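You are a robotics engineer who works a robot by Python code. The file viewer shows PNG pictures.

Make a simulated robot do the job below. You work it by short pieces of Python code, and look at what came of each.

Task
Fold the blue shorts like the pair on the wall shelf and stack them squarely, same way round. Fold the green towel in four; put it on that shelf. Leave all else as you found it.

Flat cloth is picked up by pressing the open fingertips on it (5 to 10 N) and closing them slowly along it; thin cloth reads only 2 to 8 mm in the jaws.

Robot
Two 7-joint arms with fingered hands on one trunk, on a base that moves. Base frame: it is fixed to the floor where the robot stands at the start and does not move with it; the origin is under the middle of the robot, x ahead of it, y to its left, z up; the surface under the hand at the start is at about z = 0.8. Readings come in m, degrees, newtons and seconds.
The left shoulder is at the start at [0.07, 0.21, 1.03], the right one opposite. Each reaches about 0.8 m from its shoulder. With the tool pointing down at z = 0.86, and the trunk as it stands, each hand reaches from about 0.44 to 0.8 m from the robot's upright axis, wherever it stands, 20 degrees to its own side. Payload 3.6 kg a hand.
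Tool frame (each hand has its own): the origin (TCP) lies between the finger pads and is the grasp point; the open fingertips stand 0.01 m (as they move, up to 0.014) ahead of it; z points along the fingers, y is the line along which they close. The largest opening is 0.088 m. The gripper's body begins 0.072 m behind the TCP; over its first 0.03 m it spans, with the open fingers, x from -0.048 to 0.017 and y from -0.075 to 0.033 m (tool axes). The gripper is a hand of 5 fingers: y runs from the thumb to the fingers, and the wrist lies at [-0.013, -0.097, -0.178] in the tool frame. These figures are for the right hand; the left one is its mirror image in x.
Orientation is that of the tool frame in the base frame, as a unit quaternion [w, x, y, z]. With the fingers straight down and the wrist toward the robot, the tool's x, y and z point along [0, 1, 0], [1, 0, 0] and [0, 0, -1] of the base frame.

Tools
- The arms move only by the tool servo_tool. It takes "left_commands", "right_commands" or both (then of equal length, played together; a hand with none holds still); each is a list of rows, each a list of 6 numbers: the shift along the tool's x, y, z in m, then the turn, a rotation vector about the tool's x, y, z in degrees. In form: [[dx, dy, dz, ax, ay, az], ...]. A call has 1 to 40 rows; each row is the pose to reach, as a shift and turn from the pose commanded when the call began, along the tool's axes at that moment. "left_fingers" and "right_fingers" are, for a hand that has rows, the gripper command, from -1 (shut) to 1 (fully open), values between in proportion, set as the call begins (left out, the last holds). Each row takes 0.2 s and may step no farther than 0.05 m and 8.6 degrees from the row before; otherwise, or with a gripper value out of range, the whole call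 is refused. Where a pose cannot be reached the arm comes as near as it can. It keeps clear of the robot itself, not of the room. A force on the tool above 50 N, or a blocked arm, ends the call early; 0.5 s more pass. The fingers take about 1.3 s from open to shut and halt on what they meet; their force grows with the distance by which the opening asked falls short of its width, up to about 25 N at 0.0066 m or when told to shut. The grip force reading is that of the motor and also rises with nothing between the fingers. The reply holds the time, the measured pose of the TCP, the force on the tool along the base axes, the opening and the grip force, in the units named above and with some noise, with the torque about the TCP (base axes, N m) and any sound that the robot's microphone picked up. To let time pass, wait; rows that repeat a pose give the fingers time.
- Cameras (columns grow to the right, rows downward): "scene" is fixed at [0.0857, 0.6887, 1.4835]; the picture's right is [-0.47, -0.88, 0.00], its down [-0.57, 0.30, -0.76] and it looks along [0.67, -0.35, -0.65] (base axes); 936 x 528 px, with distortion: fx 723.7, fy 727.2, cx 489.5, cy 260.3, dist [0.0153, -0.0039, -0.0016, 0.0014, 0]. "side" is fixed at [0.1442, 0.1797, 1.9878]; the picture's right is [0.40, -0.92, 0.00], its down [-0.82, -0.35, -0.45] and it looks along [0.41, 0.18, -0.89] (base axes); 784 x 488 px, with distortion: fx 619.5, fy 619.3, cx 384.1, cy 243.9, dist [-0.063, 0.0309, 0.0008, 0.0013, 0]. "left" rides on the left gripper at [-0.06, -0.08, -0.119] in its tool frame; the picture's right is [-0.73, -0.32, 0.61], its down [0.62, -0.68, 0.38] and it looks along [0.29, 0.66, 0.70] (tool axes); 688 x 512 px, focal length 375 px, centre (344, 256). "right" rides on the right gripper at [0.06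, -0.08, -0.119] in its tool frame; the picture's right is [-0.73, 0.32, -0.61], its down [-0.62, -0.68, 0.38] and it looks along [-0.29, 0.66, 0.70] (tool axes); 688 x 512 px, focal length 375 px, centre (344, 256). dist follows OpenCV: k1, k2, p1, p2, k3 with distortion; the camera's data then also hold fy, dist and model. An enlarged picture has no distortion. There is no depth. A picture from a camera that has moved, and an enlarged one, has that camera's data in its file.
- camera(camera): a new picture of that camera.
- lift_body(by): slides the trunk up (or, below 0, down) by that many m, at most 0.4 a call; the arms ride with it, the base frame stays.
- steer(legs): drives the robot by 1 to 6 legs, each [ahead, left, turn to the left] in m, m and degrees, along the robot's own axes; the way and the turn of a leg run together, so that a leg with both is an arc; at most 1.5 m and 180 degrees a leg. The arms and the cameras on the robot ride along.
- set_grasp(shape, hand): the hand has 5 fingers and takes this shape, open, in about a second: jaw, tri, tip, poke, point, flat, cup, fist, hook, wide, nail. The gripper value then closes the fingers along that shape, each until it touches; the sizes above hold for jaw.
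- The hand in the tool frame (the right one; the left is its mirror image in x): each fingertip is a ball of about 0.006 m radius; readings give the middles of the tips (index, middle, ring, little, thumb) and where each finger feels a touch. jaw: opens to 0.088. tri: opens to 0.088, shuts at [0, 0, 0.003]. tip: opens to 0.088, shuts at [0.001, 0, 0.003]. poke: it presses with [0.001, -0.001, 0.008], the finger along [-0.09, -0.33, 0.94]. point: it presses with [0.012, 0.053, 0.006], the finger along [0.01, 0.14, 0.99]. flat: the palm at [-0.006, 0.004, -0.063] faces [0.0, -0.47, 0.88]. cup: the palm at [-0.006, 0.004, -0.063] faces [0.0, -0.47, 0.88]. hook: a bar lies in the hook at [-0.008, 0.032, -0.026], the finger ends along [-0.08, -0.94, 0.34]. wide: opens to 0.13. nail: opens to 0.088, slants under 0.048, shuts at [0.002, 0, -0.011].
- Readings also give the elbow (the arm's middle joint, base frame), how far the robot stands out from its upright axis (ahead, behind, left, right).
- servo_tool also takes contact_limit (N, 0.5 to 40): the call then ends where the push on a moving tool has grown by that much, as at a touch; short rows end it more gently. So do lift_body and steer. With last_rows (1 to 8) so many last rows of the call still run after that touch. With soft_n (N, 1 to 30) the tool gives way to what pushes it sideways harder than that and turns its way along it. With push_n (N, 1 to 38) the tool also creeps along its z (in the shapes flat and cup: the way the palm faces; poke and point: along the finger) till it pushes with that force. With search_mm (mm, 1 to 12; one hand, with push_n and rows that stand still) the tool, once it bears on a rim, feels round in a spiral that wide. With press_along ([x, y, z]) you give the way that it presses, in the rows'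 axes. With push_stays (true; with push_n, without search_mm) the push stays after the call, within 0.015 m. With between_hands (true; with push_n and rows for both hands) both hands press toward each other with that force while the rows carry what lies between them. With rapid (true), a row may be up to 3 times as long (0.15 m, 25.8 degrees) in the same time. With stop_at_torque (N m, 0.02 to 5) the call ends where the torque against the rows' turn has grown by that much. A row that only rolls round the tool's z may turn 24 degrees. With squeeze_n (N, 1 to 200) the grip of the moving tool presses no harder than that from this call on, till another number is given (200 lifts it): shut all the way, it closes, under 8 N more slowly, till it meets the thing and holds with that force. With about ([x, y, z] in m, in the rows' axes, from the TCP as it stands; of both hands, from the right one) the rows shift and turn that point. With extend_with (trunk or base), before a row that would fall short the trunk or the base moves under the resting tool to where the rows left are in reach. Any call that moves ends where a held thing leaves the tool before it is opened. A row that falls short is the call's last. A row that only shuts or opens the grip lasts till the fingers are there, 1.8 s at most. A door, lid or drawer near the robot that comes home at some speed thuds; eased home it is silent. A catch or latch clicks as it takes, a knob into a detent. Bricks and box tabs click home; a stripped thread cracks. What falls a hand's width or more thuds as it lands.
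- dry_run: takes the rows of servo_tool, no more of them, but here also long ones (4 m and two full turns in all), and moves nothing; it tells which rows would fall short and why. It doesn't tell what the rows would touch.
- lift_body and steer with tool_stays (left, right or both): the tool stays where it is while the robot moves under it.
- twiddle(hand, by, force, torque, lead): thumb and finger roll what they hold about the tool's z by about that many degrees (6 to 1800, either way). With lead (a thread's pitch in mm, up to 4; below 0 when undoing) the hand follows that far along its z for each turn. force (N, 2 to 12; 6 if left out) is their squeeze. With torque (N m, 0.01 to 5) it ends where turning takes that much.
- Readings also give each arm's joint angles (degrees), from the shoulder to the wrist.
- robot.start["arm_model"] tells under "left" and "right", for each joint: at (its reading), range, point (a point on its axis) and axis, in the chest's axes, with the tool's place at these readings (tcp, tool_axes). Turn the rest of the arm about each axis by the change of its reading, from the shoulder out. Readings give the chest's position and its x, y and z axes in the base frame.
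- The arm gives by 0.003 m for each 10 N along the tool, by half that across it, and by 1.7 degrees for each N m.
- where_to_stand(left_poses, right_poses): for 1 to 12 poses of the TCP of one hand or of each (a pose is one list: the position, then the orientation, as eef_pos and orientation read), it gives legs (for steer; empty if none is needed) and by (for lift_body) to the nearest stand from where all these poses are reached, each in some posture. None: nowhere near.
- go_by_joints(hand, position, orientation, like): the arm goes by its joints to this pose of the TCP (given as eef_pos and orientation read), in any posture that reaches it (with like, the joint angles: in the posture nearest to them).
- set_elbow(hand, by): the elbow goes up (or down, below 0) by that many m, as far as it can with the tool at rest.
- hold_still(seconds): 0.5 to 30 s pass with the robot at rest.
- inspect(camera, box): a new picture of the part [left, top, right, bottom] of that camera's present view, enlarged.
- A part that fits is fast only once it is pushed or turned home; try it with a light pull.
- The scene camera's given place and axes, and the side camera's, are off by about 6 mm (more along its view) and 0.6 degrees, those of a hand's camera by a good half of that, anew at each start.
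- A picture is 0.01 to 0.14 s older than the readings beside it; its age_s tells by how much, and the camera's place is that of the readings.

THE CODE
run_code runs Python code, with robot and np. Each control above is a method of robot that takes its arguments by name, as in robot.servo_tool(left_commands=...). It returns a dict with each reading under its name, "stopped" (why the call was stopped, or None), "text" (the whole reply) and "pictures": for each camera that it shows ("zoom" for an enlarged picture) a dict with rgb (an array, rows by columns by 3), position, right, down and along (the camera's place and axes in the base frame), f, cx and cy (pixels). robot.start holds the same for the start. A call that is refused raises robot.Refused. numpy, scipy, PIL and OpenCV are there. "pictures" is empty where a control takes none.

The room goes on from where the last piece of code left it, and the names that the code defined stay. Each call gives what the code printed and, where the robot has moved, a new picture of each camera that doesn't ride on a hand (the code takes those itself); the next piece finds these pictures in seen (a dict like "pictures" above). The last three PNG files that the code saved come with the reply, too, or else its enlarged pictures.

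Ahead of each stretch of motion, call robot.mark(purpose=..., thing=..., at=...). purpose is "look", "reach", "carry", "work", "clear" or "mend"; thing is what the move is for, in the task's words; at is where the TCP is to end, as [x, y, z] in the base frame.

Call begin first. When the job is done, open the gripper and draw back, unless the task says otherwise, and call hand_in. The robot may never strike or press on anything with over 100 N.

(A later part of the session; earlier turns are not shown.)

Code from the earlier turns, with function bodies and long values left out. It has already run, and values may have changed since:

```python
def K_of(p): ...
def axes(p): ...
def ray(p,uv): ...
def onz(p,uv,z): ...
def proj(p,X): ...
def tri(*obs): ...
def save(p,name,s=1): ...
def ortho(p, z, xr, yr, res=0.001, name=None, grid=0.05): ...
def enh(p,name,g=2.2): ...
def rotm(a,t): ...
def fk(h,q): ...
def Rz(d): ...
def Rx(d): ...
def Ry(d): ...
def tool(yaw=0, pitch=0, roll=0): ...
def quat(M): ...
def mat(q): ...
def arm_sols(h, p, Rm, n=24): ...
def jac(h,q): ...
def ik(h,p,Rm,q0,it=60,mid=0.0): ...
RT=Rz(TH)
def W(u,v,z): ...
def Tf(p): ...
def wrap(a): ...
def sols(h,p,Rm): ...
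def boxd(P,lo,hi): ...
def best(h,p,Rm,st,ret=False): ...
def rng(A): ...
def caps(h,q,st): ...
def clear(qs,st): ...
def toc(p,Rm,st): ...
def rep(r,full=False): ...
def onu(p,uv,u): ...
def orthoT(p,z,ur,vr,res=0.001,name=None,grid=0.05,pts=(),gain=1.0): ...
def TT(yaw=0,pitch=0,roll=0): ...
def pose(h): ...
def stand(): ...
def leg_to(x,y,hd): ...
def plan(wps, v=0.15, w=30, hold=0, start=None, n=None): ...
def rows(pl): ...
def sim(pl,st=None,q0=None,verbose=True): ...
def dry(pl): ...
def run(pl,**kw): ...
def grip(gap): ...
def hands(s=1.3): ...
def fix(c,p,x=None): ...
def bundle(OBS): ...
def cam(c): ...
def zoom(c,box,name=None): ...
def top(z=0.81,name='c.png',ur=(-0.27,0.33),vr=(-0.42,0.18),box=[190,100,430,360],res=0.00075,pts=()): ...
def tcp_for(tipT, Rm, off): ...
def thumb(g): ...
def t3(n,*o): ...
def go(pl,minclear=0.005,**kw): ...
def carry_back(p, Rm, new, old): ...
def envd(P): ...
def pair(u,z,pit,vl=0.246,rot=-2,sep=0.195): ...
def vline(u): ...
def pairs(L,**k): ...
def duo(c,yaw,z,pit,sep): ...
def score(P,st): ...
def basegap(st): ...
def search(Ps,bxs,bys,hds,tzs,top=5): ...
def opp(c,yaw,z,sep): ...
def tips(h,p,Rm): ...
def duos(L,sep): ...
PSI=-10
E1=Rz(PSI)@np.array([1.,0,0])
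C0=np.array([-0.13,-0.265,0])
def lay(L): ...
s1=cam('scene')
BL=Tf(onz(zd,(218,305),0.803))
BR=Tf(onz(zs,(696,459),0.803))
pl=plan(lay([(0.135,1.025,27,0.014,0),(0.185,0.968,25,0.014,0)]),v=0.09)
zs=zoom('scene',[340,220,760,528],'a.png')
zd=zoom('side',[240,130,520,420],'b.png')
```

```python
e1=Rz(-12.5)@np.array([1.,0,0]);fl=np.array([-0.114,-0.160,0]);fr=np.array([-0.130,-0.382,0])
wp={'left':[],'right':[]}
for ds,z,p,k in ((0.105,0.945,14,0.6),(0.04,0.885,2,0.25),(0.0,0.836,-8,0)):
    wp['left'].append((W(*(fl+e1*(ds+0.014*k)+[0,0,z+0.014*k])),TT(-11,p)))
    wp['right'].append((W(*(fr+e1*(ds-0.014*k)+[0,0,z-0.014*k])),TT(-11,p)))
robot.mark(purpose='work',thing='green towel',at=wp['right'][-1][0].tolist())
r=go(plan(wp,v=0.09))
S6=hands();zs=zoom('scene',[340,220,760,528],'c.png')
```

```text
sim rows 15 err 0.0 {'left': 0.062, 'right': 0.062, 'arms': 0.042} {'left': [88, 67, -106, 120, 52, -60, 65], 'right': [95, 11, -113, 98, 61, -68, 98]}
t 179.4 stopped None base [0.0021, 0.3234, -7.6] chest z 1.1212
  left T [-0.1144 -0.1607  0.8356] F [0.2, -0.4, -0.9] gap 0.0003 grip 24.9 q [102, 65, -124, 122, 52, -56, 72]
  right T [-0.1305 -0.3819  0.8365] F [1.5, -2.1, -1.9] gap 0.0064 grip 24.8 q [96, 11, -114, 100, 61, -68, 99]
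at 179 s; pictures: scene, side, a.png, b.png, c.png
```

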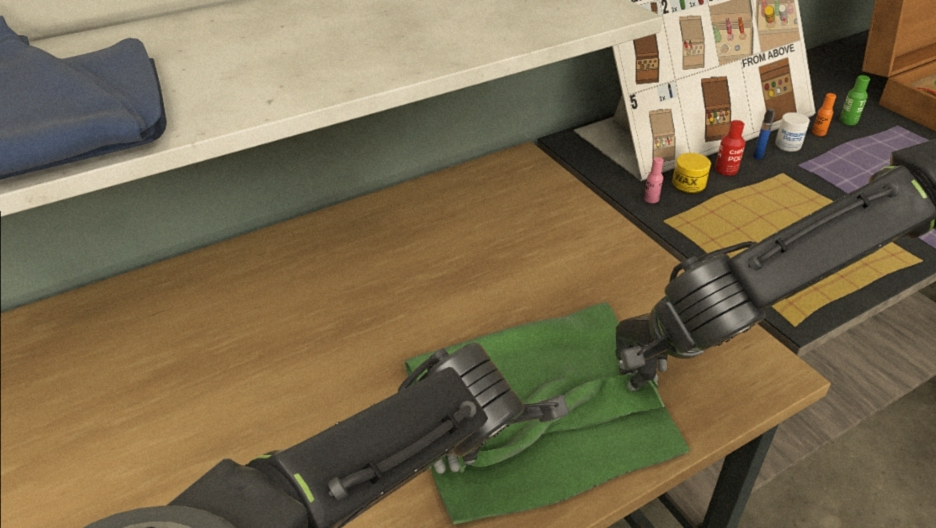

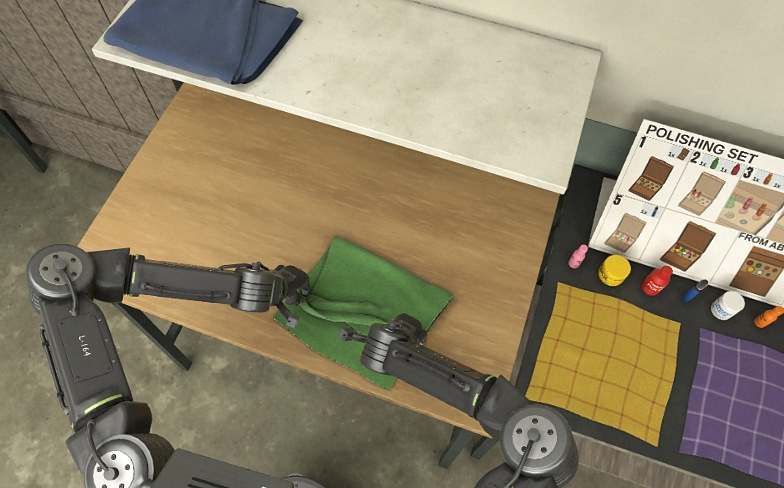

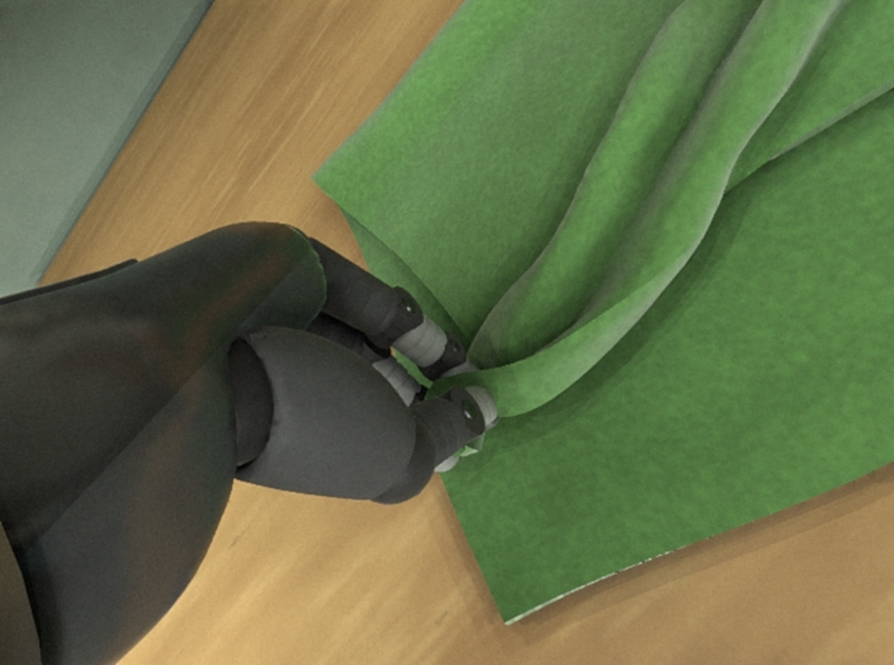

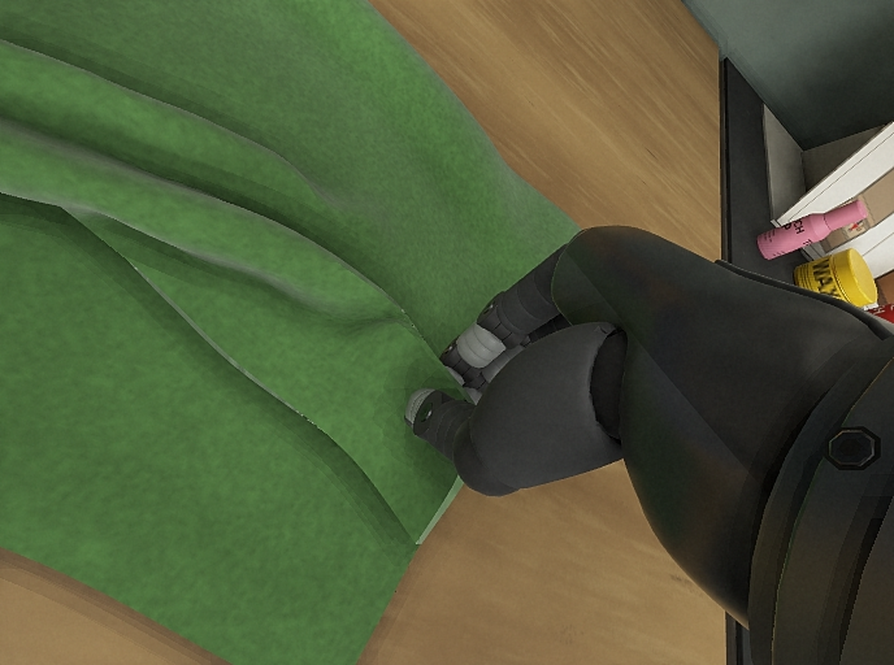

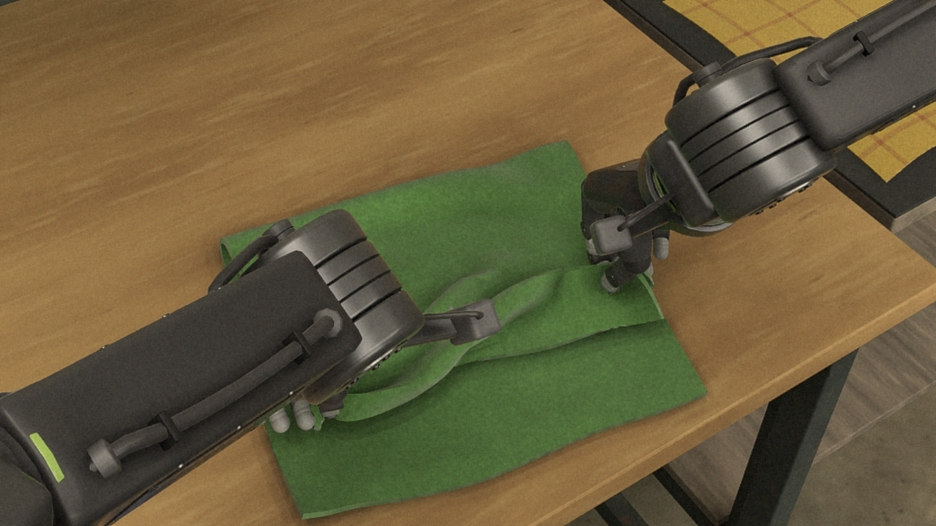

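```python
zd=zoom('side',[250,210,490,410],'b.png')
orthoT(zd,0.808,(-0.25,0.13),(-0.50,-0.08),0.0005,'a.png',grid=0.02)
orthoT(S6['left'],0.808,(-0.25,0.13),(-0.50,-0.08),0.0005,'c.png',grid=0.02)
```

```text
at 179 s; pictures: b.png, a.png, c.png
```

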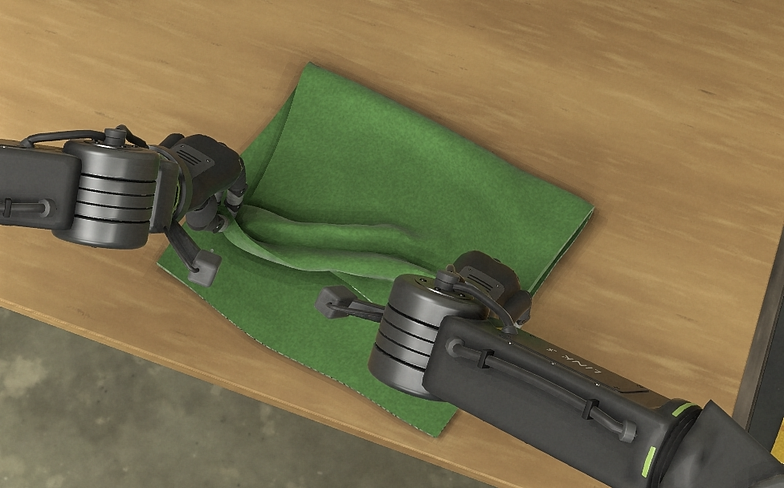

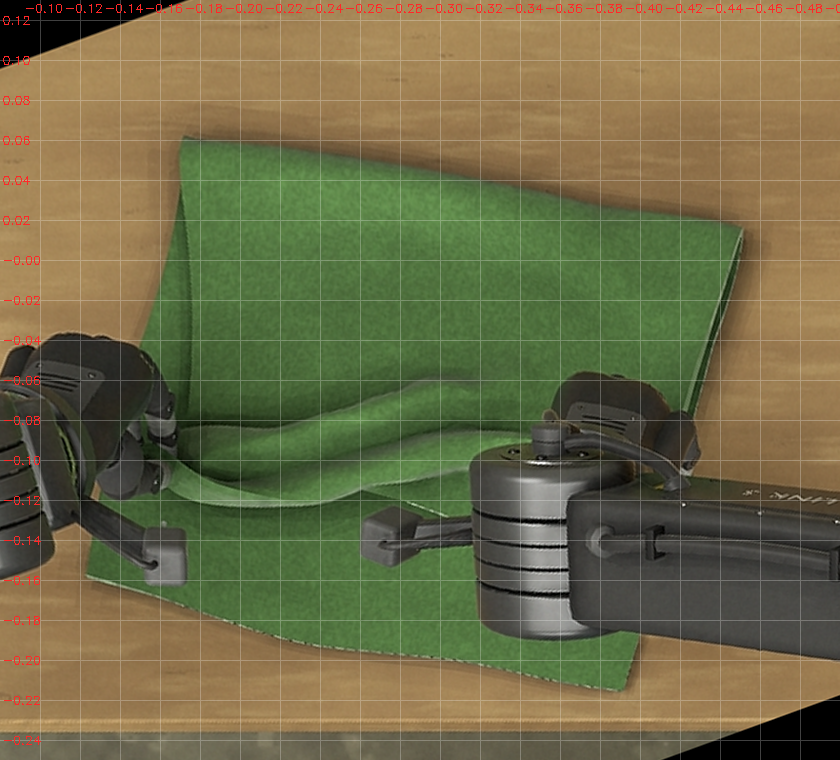

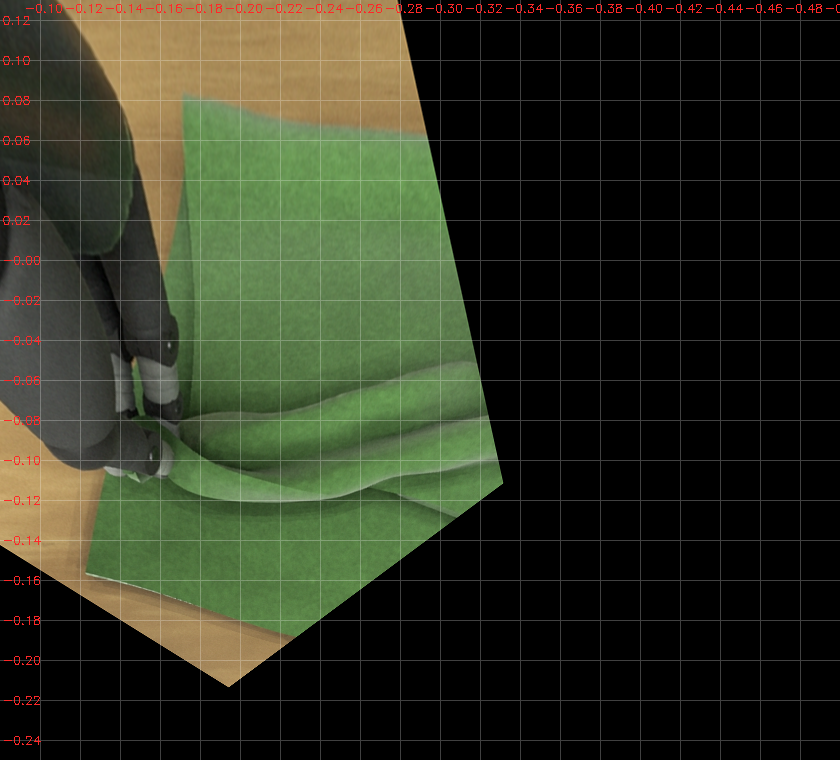

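```python
fl=np.array([-0.1105,-0.1407,0]);fr=np.array([-0.1426,-0.380,0]);e2=Rz(-12.5)@np.array([0,1.,0])
def arc(L):
    wp={'left':[],'right':[]}
    for ds,z,p,k,inw in L:
        wp['left'].append((W(*(fl+e1*(ds+0.009*k)-e2*inw+[0,0,z+0.009*k])),TT(-11,p)))
        wp['right'].append((W(*(fr+e1*(ds-0.009*k)+[0,0,z-0.009*k])),TT(-11,p)))
    return wp
wp=arc([(0.045,0.895,2,0.3,0.012),(0.115,0.96,14,0.7,0.004),(0.183,0.986,22,1,0)])
robot.mark(purpose='mend',thing='green towel',at=wp['right'][-1][0].tolist())
r=go(plan(wp,v=0.11))
S6=hands();zd=zoom('side',[250,150,490,410],'c.png')
```

```text
sim rows 13 err 0.0 {'left': 0.044, 'right': 0.07, 'arms': 0.044} {'left': [95, 56, -96, 96, 44, -47, 61], 'right': [103, 9, -111, 82, 43, -63, 94]}
t 182.8 stopped None base [0.0021, 0.3234, -7.6] chest z 1.1219
  left T [ 0.0773 -0.1827  0.9957] F [-1.8, -3.7, -1.0] gap 0.0001 grip 25.1 q [108, 56, -113, 98, 44, -43, 69]
  right T [ 0.0279 -0.4176  0.977 ] F [1.6, 0.7, -0.4] gap 0.0068 grip 24.9 q [106, 9, -114, 84, 44, -63, 96]
at 184 s; pictures: scene, side, a.png, b.png, c.png
```

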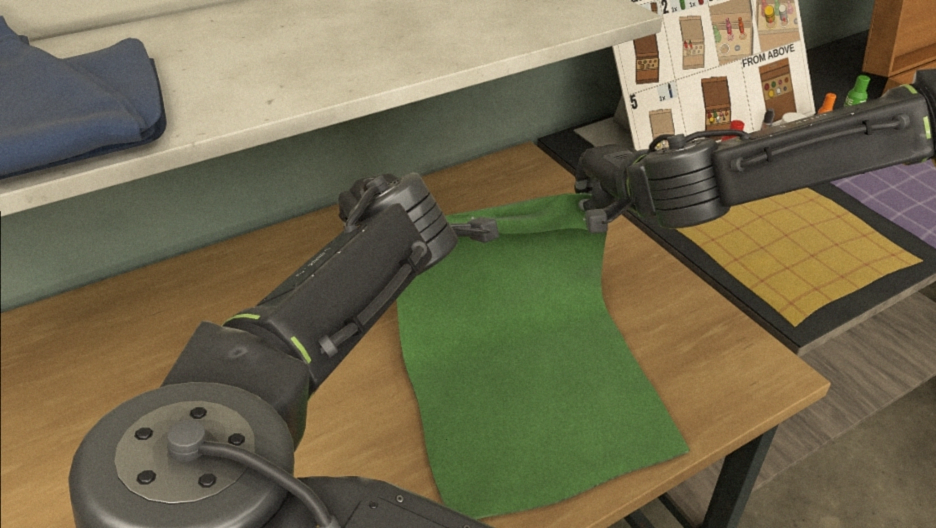

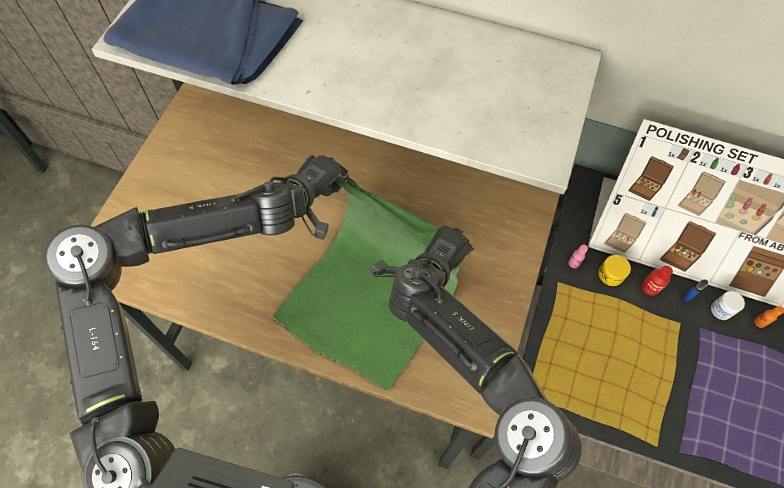

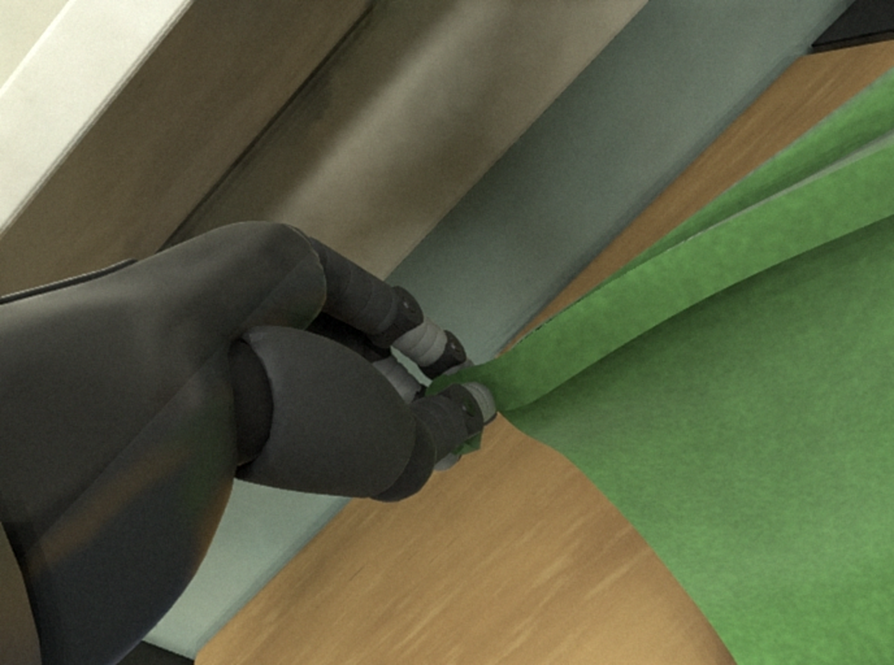

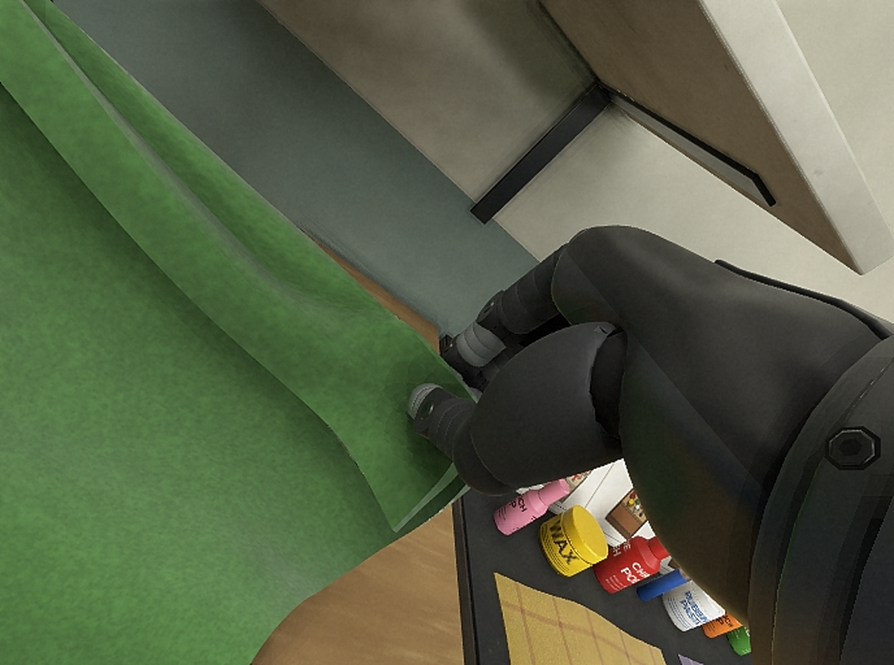

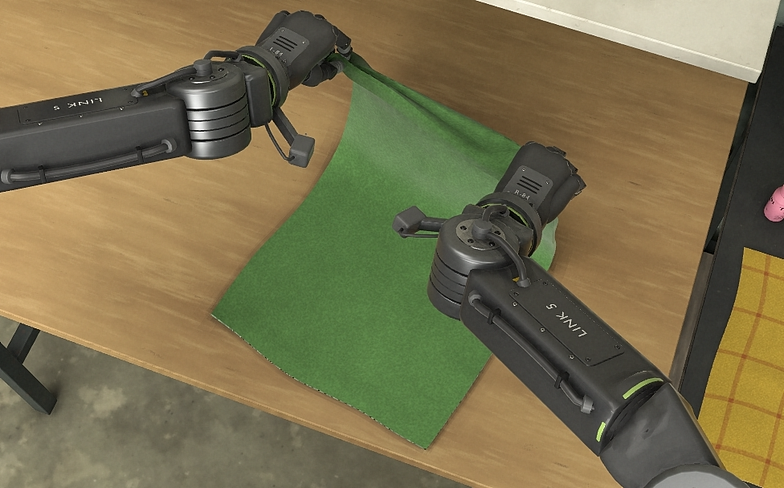

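```python
wp=arc([(0.105,0.953,8,0.7,0.004),(0.04,0.895,-6,0.3,0.005),(0.002,0.842,-16,0,0.005)])
robot.mark(purpose='work',thing='green towel',at=wp['right'][-1][0].tolist())
r=go(plan(wp,v=0.09))
S6=hands();zd=zoom('side',[250,210,490,410]);orthoT(zd,0.808,(-0.25,0.13),(-0.50,-0.08),0.0005,'c.png',grid=0.02)
```

```text
sim rows 15 err 0.0 {'left': 0.05, 'right': 0.067, 'arms': 0.056} {'left': [89, 66, -105, 114, 66, -63, 55], 'right': [96, 11, -113, 95, 72, -67, 91]}
t 187.3 stopped None base [0.0021, 0.3234, -7.6] chest z 1.121
  left T [-0.1095 -0.1467  0.841 ] F [0.2, -1.4, -0.7] gap 0.0001 grip 24.8 q [105, 64, -124, 116, 67, -57, 61]
  right T [-0.1409 -0.3807  0.8417] F [1.6, -1.5, -2.2] gap 0.0065 grip 24.7 q [96, 12, -111, 97, 71, -68, 91]
at 187 s; pictures: scene, side, a.png, b.png, c.png
```

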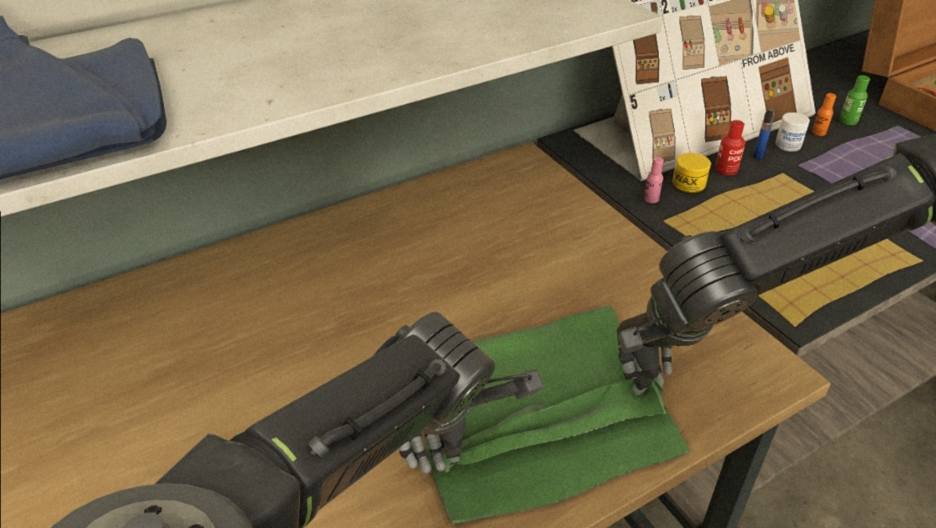

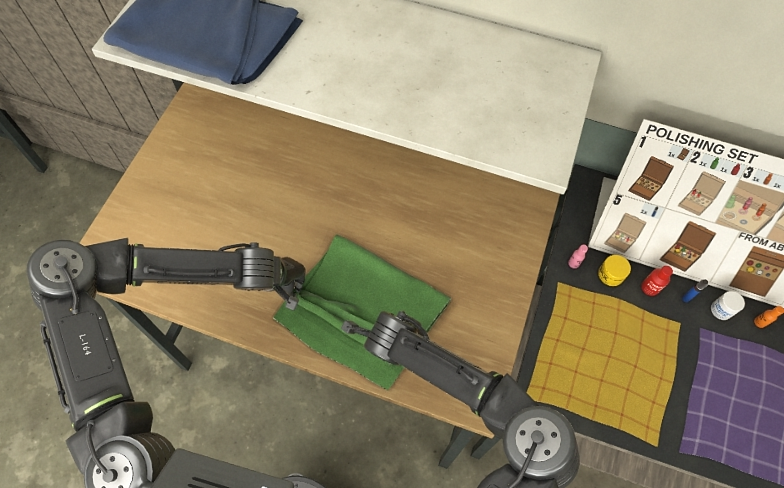

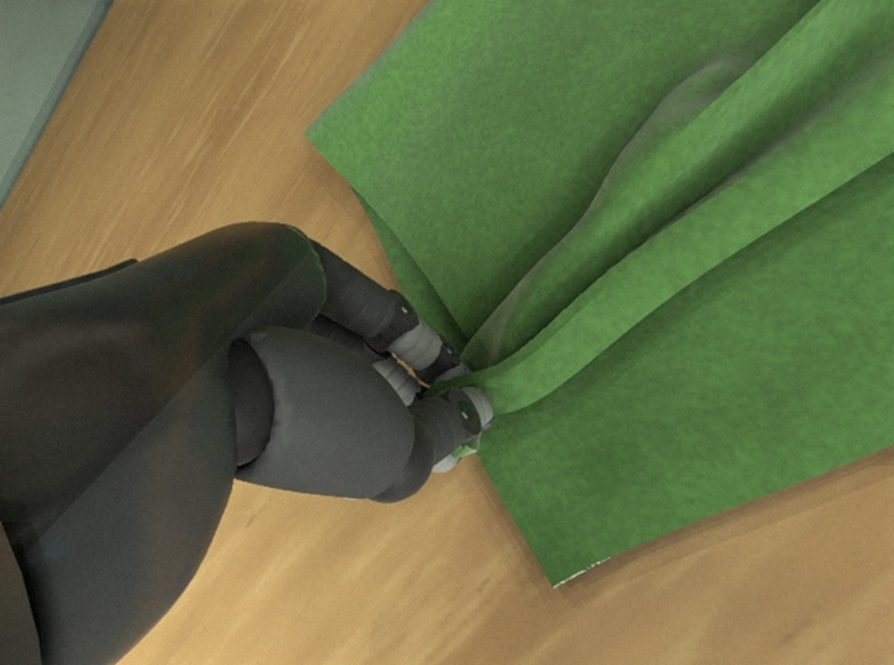

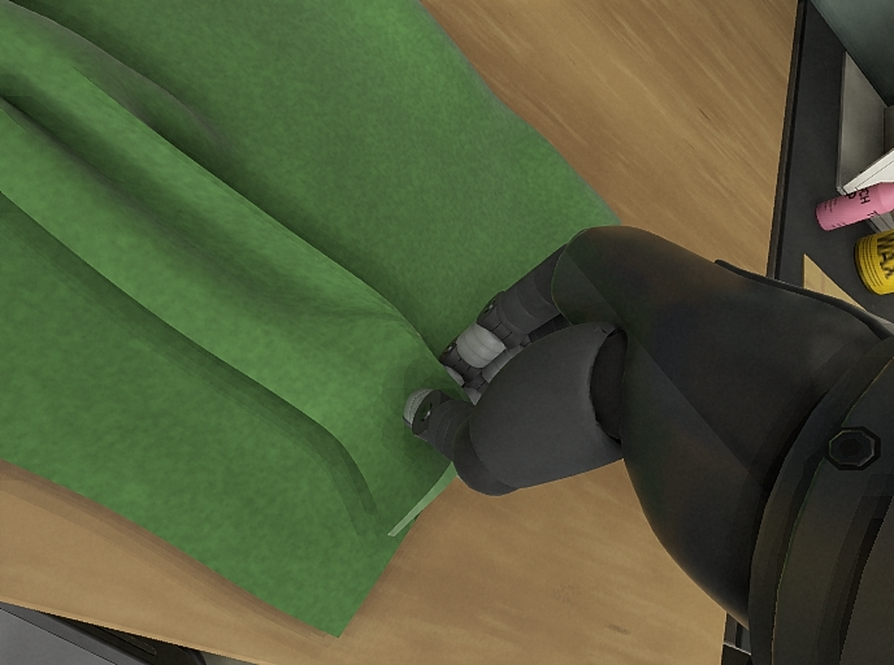

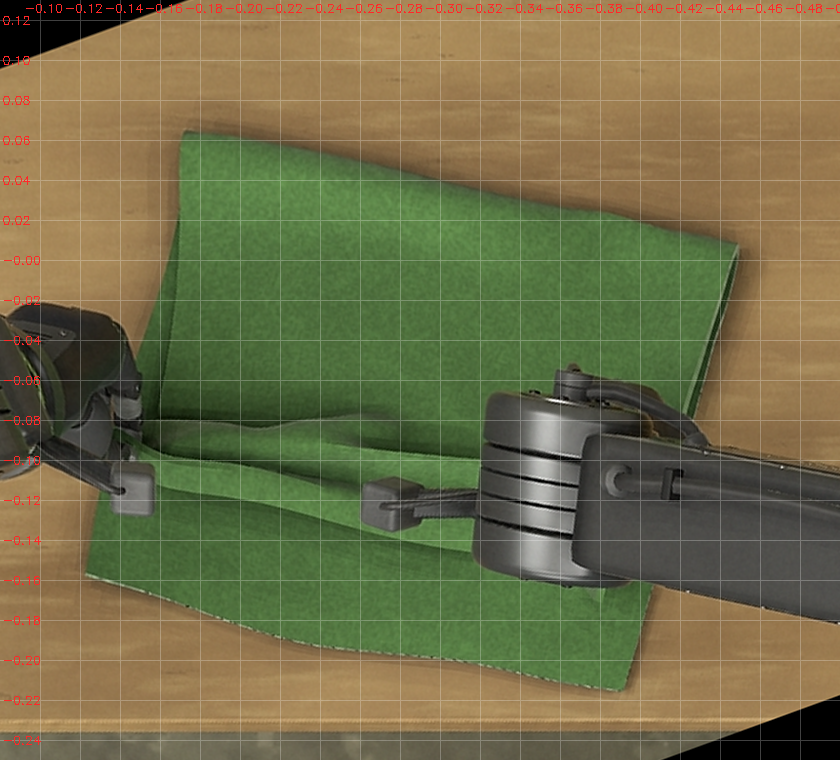

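```python
robot.mark(purpose='clear',thing='green towel',at=(pose('right')[0]+[0,0,0.01]).tolist())
wp={h:[(pose(h)[0]+pose(h)[1]@np.array([0,-0.02,0]),None)] for h in('left','right')}
r=go(plan(wp,n=5,hold=1),left_fingers=grip(0.06),right_fingers=grip(0.06))
S6=hands();zd=zoom('side',[250,210,490,410]);orthoT(zd,0.808,(-0.25,0.13),(-0.50,-0.08),0.0005,'c.png',grid=0.02)
```

```text
sim rows 6 err 0.0 {'left': 0.067, 'right': 0.067, 'arms': 0.057} {'left': [96, 68, -113, 119, 65, -62, 59], 'right': [98, 12, -113, 100, 72, -68, 94]}
t 188.8 stopped None base [0.0021, 0.3234, -7.6] chest z 1.1201
  left T [-0.128  -0.1429  0.8464] F [0.9, -0.4, -1.1] gap 0.0599 grip 0.0 q [104, 67, -121, 121, 65, -60, 61]
  right T [-0.1599 -0.377   0.8469] F [2.1, -3.2, -1.3] gap 0.059 grip 0.0 q [98, 12, -112, 102, 71, -69, 95]
at 189 s; pictures: scene, side, a.png, b.png, c.png
```

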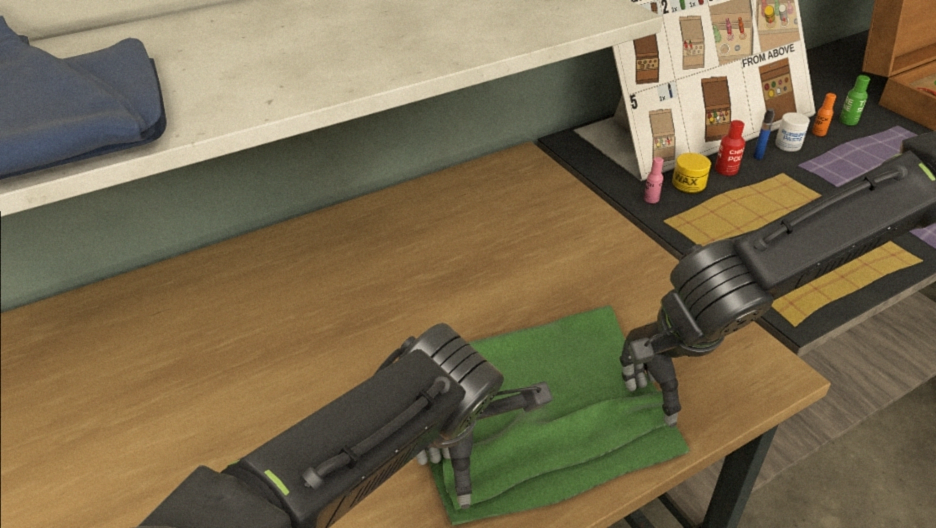

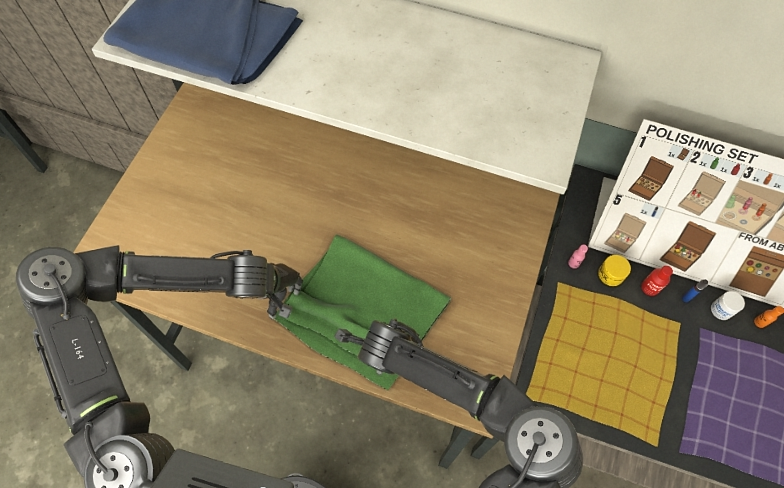

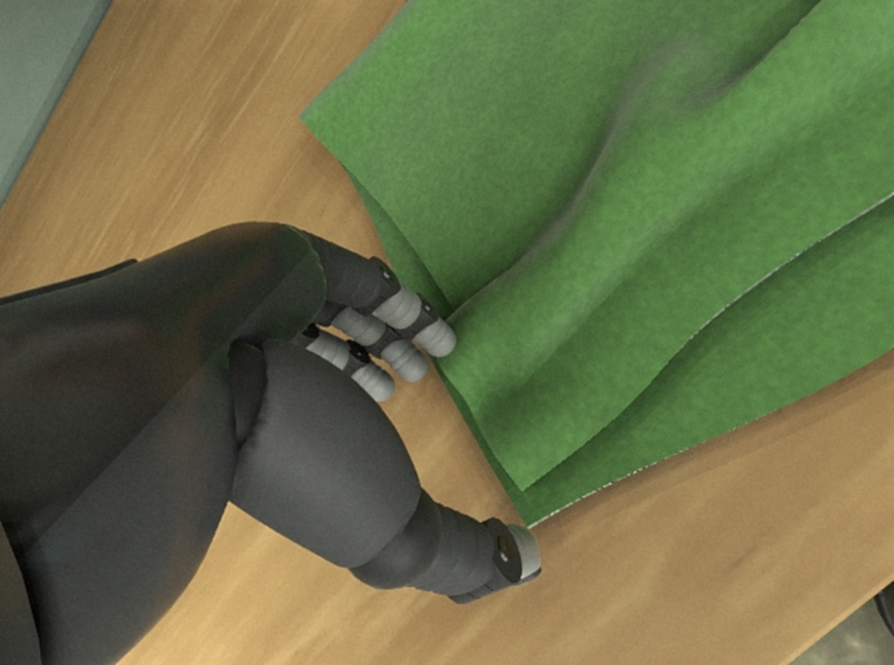

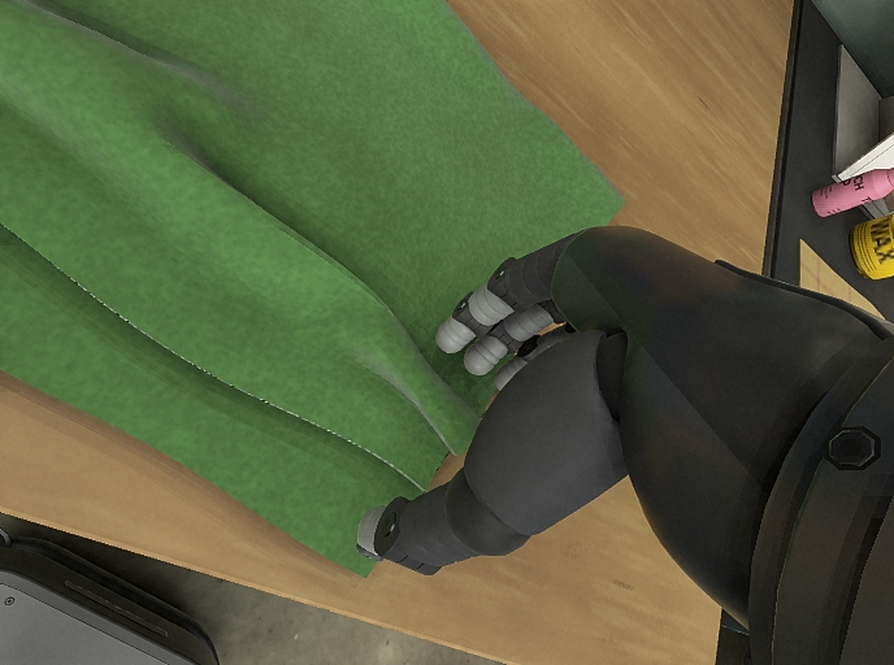

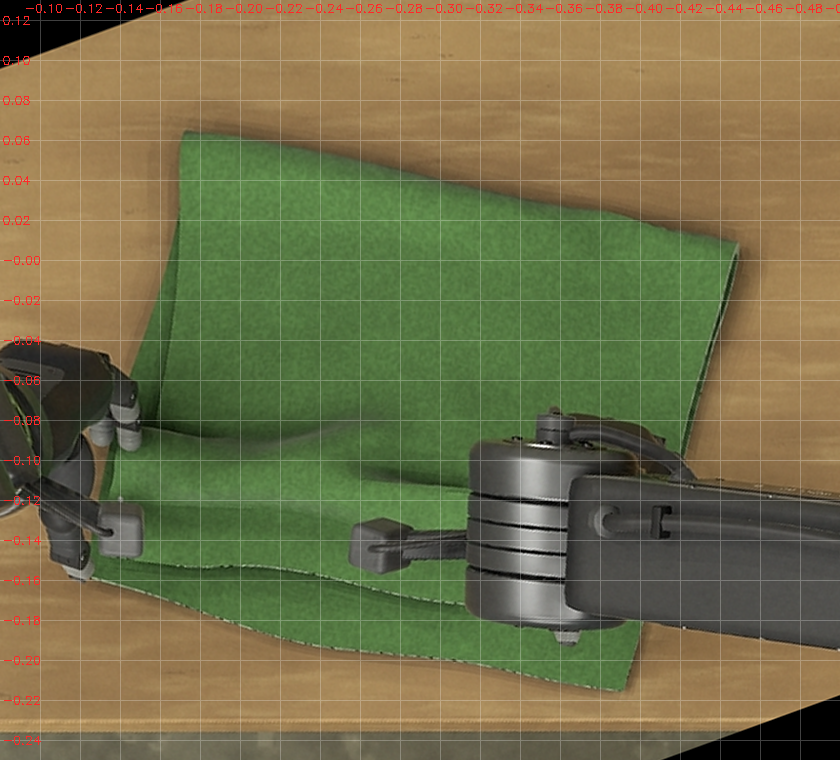

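```python
zd=zoom('side',[250,210,490,410],'z1.png');orthoT(zd,0.808,(-0.25,0.13),(-0.50,-0.08),0.0005,'c.png',grid=0.02)
H=hands()
print(pose('left'),pose('right'),stand())
```

```text
(array([0.4862, 0.5312, 0.8464]), array([[ 0.1313,  0.9539, -0.2698],
       [ 0.9913, -0.1259,  0.0374],
       [ 0.0017, -0.2724, -0.9622]])) (array([0.4674, 0.2957, 0.8469]), array([[ 0.1329,  0.9518, -0.2766],
       [ 0.9911, -0.1269,  0.0395],
       [ 0.0024, -0.2794, -0.9602]])) (0.0021, 0.3234, -7.6, 1.1201)
at 189 s; pictures: c.png, a.png, b.png
```

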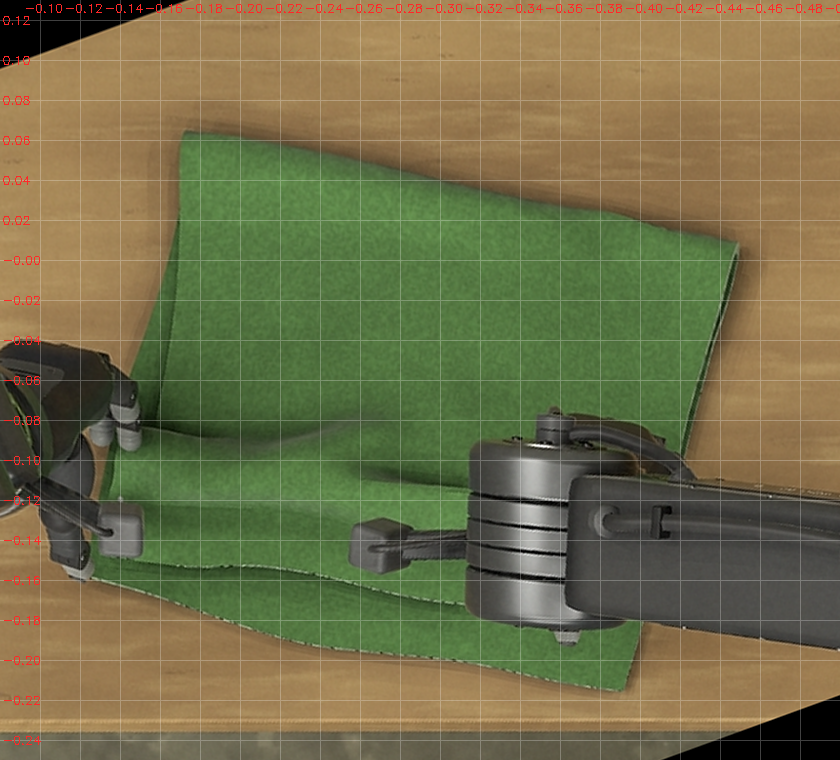

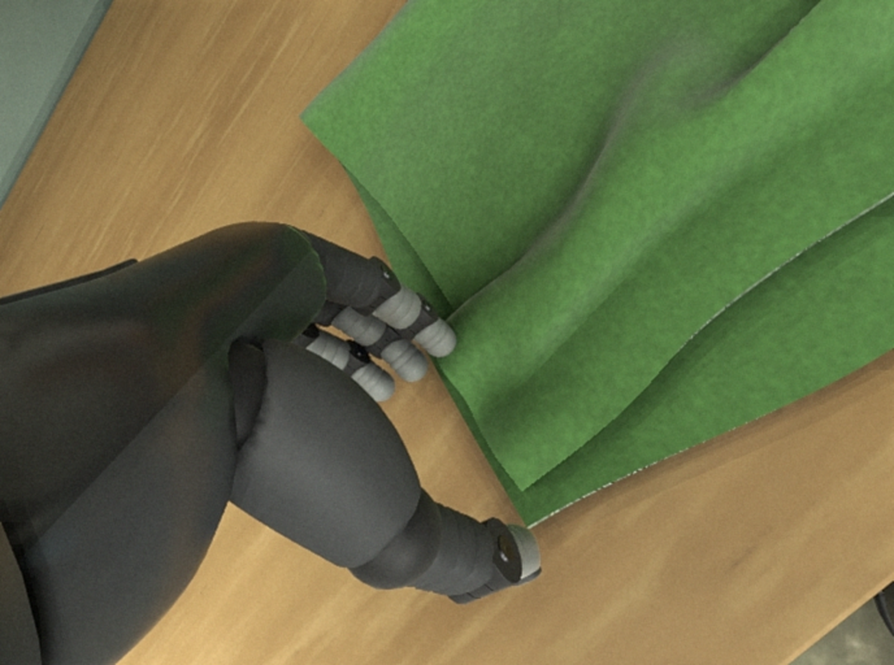

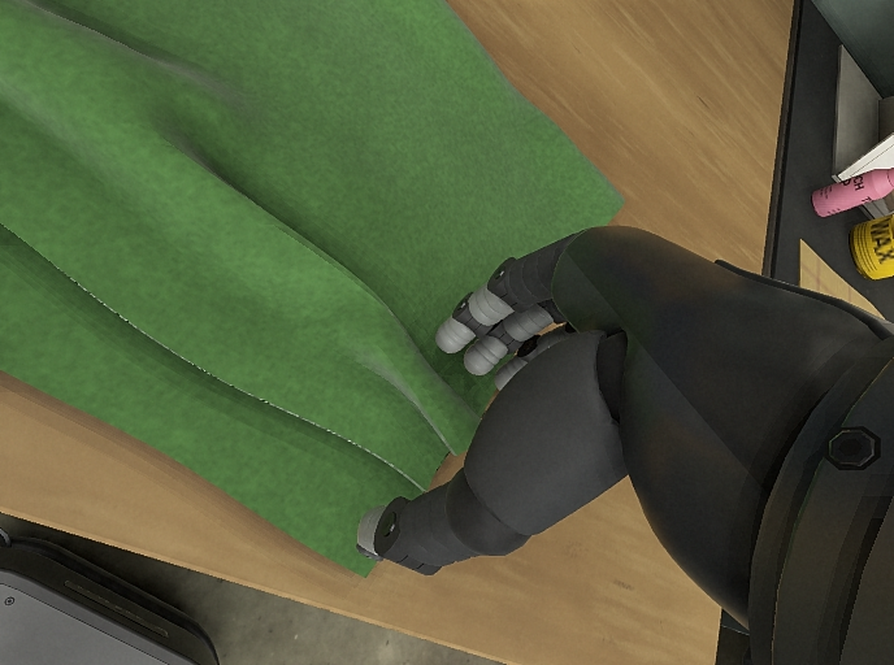

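```python
zr=zoom('right',[230,200,430,450],'a.png')
zl=zoom('left',[280,170,520,420],'b.png')
zs=zoom('scene',[500,200,860,460],'c.png')
```

```text
at 189 s; pictures: a.png, b.png, c.png
```

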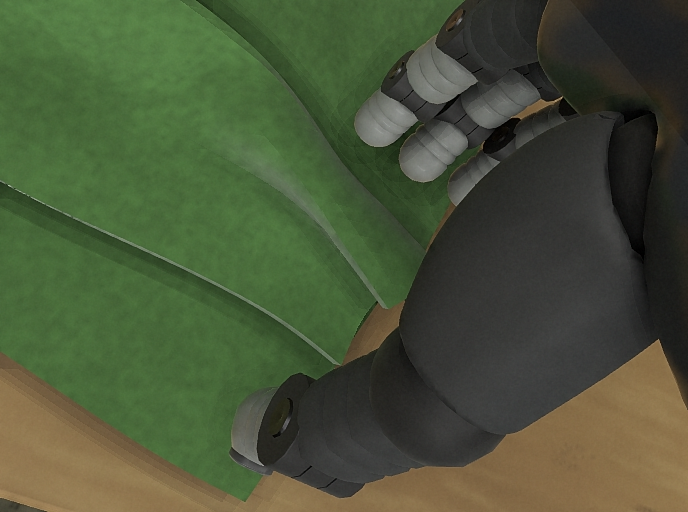

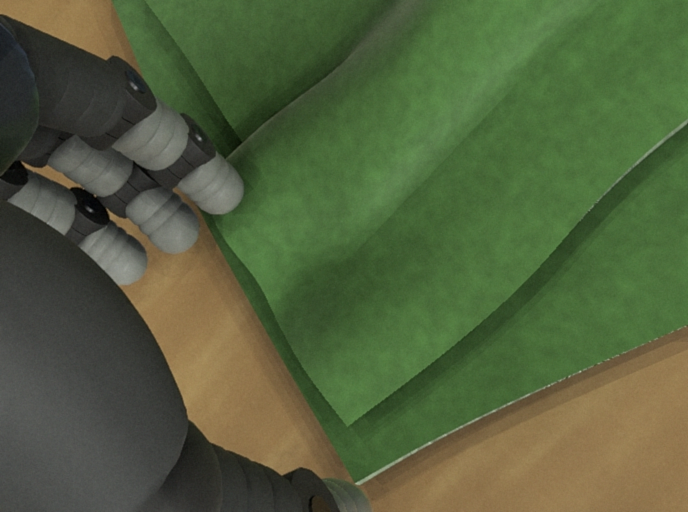

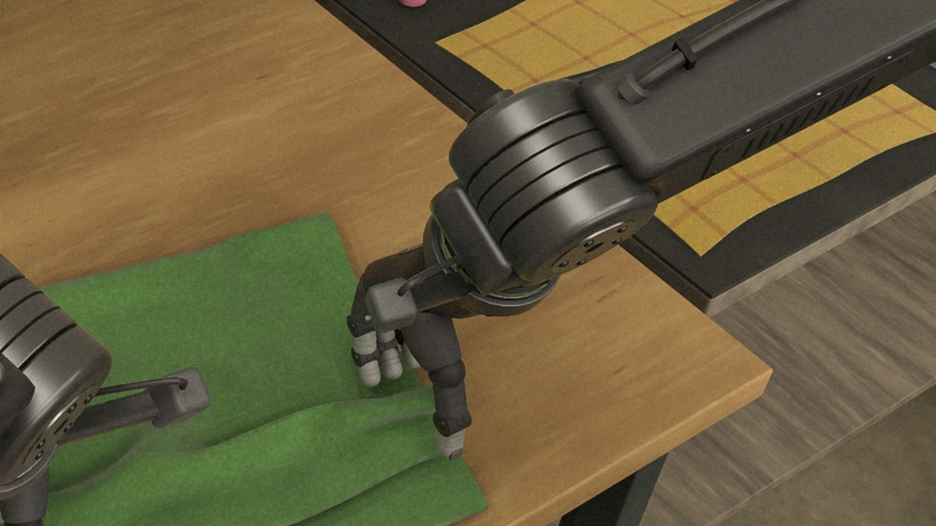

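```python
pl_=cam('left');pr_=cam('right')
orthoT(pl_,0.81,(-0.24,-0.04),(-0.42,-0.10),0.0004,'a.png',grid=0.02,gain=1.2)
orthoT(pr_,0.81,(-0.24,-0.04),(-0.42,-0.10),0.0004,'b.png',grid=0.02,gain=1.2)
orthoT(zs,0.81,(-0.24,-0.04),(-0.42,-0.10),0.0004,'c.png',grid=0.02,gain=1.2)
print(Tf(pl_['position']),Tf(pr_['position']))
```

```text
[-0.179  -0.1912  0.9772] [-0.1915 -0.3106  0.9844]
at 189 s; pictures: a.png, b.png, c.png
```

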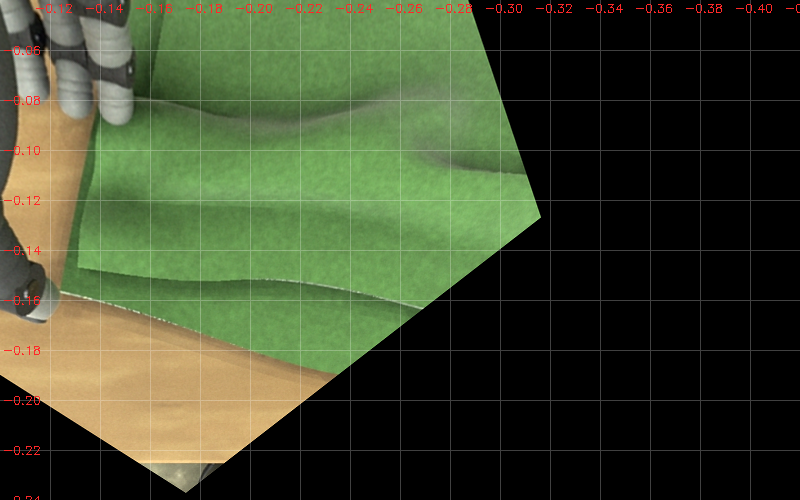

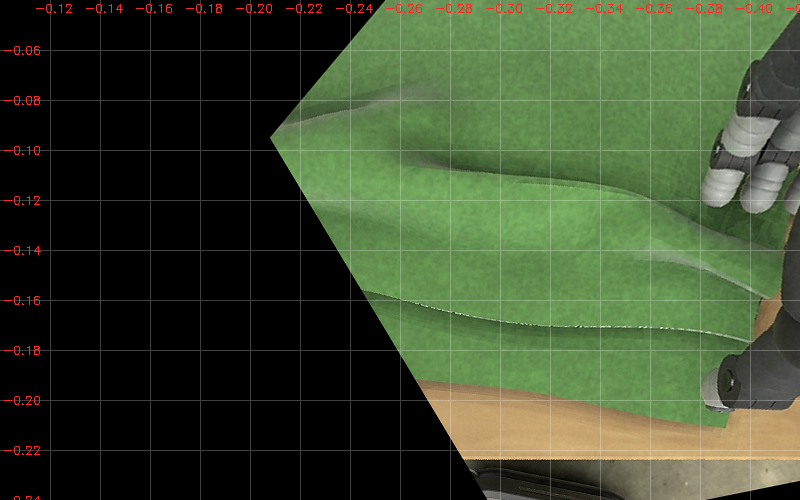

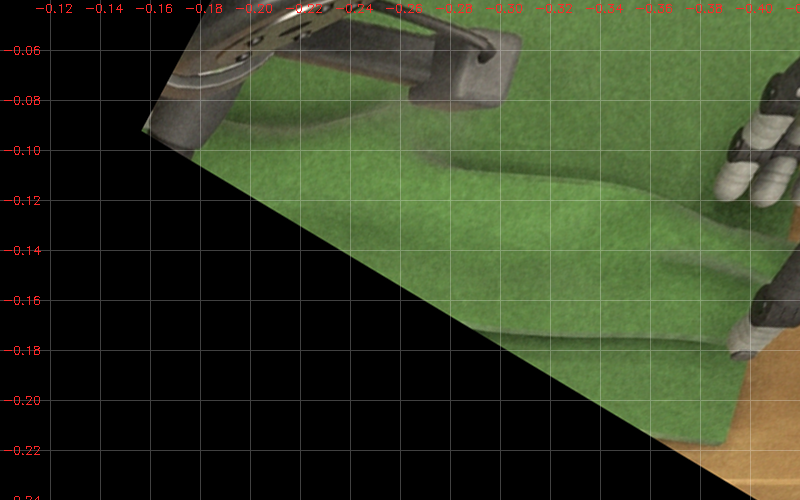

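```python
yaw=-14
d=np.array([np.cos(np.radians(yaw)),np.sin(np.radians(yaw))])
gl,gr=0.055,0.046
cl=np.array([-0.139,-0.178])+d*(gl+0.012)/2
cr=np.array([-0.162,-0.356])+d*(gr+0.012)/2
Rm=TT(yaw,2)
wl=[(W(cl[0]-0.003,cl[1]+0.006,0.843),TT(yaw,-2)),(W(cl[0],cl[1],0.819),Rm)]
wr=[(W(cr[0]-0.003,cr[1]-0.001,0.843),TT(yaw,-2)),(W(cr[0],cr[1],0.819),Rm)]
pl=plan({'left':wl,'right':wr},v=0.08,w=30)
print(cl,cr,len(rows(pl)['left_commands']))
print(sim(pl)); print(dry(pl))
```

```text
[-0.1065 -0.1861] [-0.1339 -0.363 ] 6
sim rows 6 err 0.0 {'left': 0.044, 'right': 0.044, 'arms': 0.0} {'left': [85, 65, -110, 122, 34, -55, 77], 'right': [95, 4, -119, 100, 50, -72, 115]}
{'left': array([  84.9819,   64.5765, -110.2255,  122.4296,   33.7872,  -54.8244,
         77.1756]), 'right': array([  95.4913,    4.283 , -119.4108,  100.4964,   49.6014,  -72.1424,
        114.8902])}
dry: every row is in reach
left fingertips at the last pose, as now bent (base frame): [[0.545, 0.478, 0.818], [0.547, 0.492, 0.818], [0.55, 0.505, 0.82], [0.551, 0.518, 0.831], [0.474, 0.496, 0.816]]
right fingertips at the last pose, as now bent (base frame): [[0.529, 0.309, 0.818], [0.527, 0.295, 0.818], [0.524, 0.282, 0.821], [0.523, 0.269, 0.832], [0.457, 0.318, 0.816]]
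{'stopped': None, 'text': 'every row is in reach\nleft fingertips at the last pose, as now bent (base frame): [[0.545, 0.478, 0.818], [0.547, 0.492, 0.818], [0.55, 0.505, 0.82], [0.551, 0.518, 0.831], [0.474, 0.496, 0.816]]\nright fingertips at the last pose, as now bent (base frame): [[0.529, 0.309, 0.818], [0.527, 0.295, 0.818], [0.524, 0.282, 0.821], [0.523, 0.269, 0.832], [0.457, 0.318, 0.816]]', 'every row is in reach': '', 'left fingertips at the last pose, as now bent (base frame)': [[0.545, 0.478, 0.818], [0.547, 0.492, 0.818], [0.55, 0.505, 0.82], [0.551, 0.518, 0.831], [0.474, 0.496, 0.816]], 'right fingertips at the last pose, as now bent (base frame)': [[0.529, 0.309, 0.818], [0.527, 0.295, 0.818], [0.524, 0.282, 0.821], [0.523, 0.269, 0.832], [0.457, 0.318, 0.816]], 'pictures': {}}
at 189 s; pictures: scene, side
```

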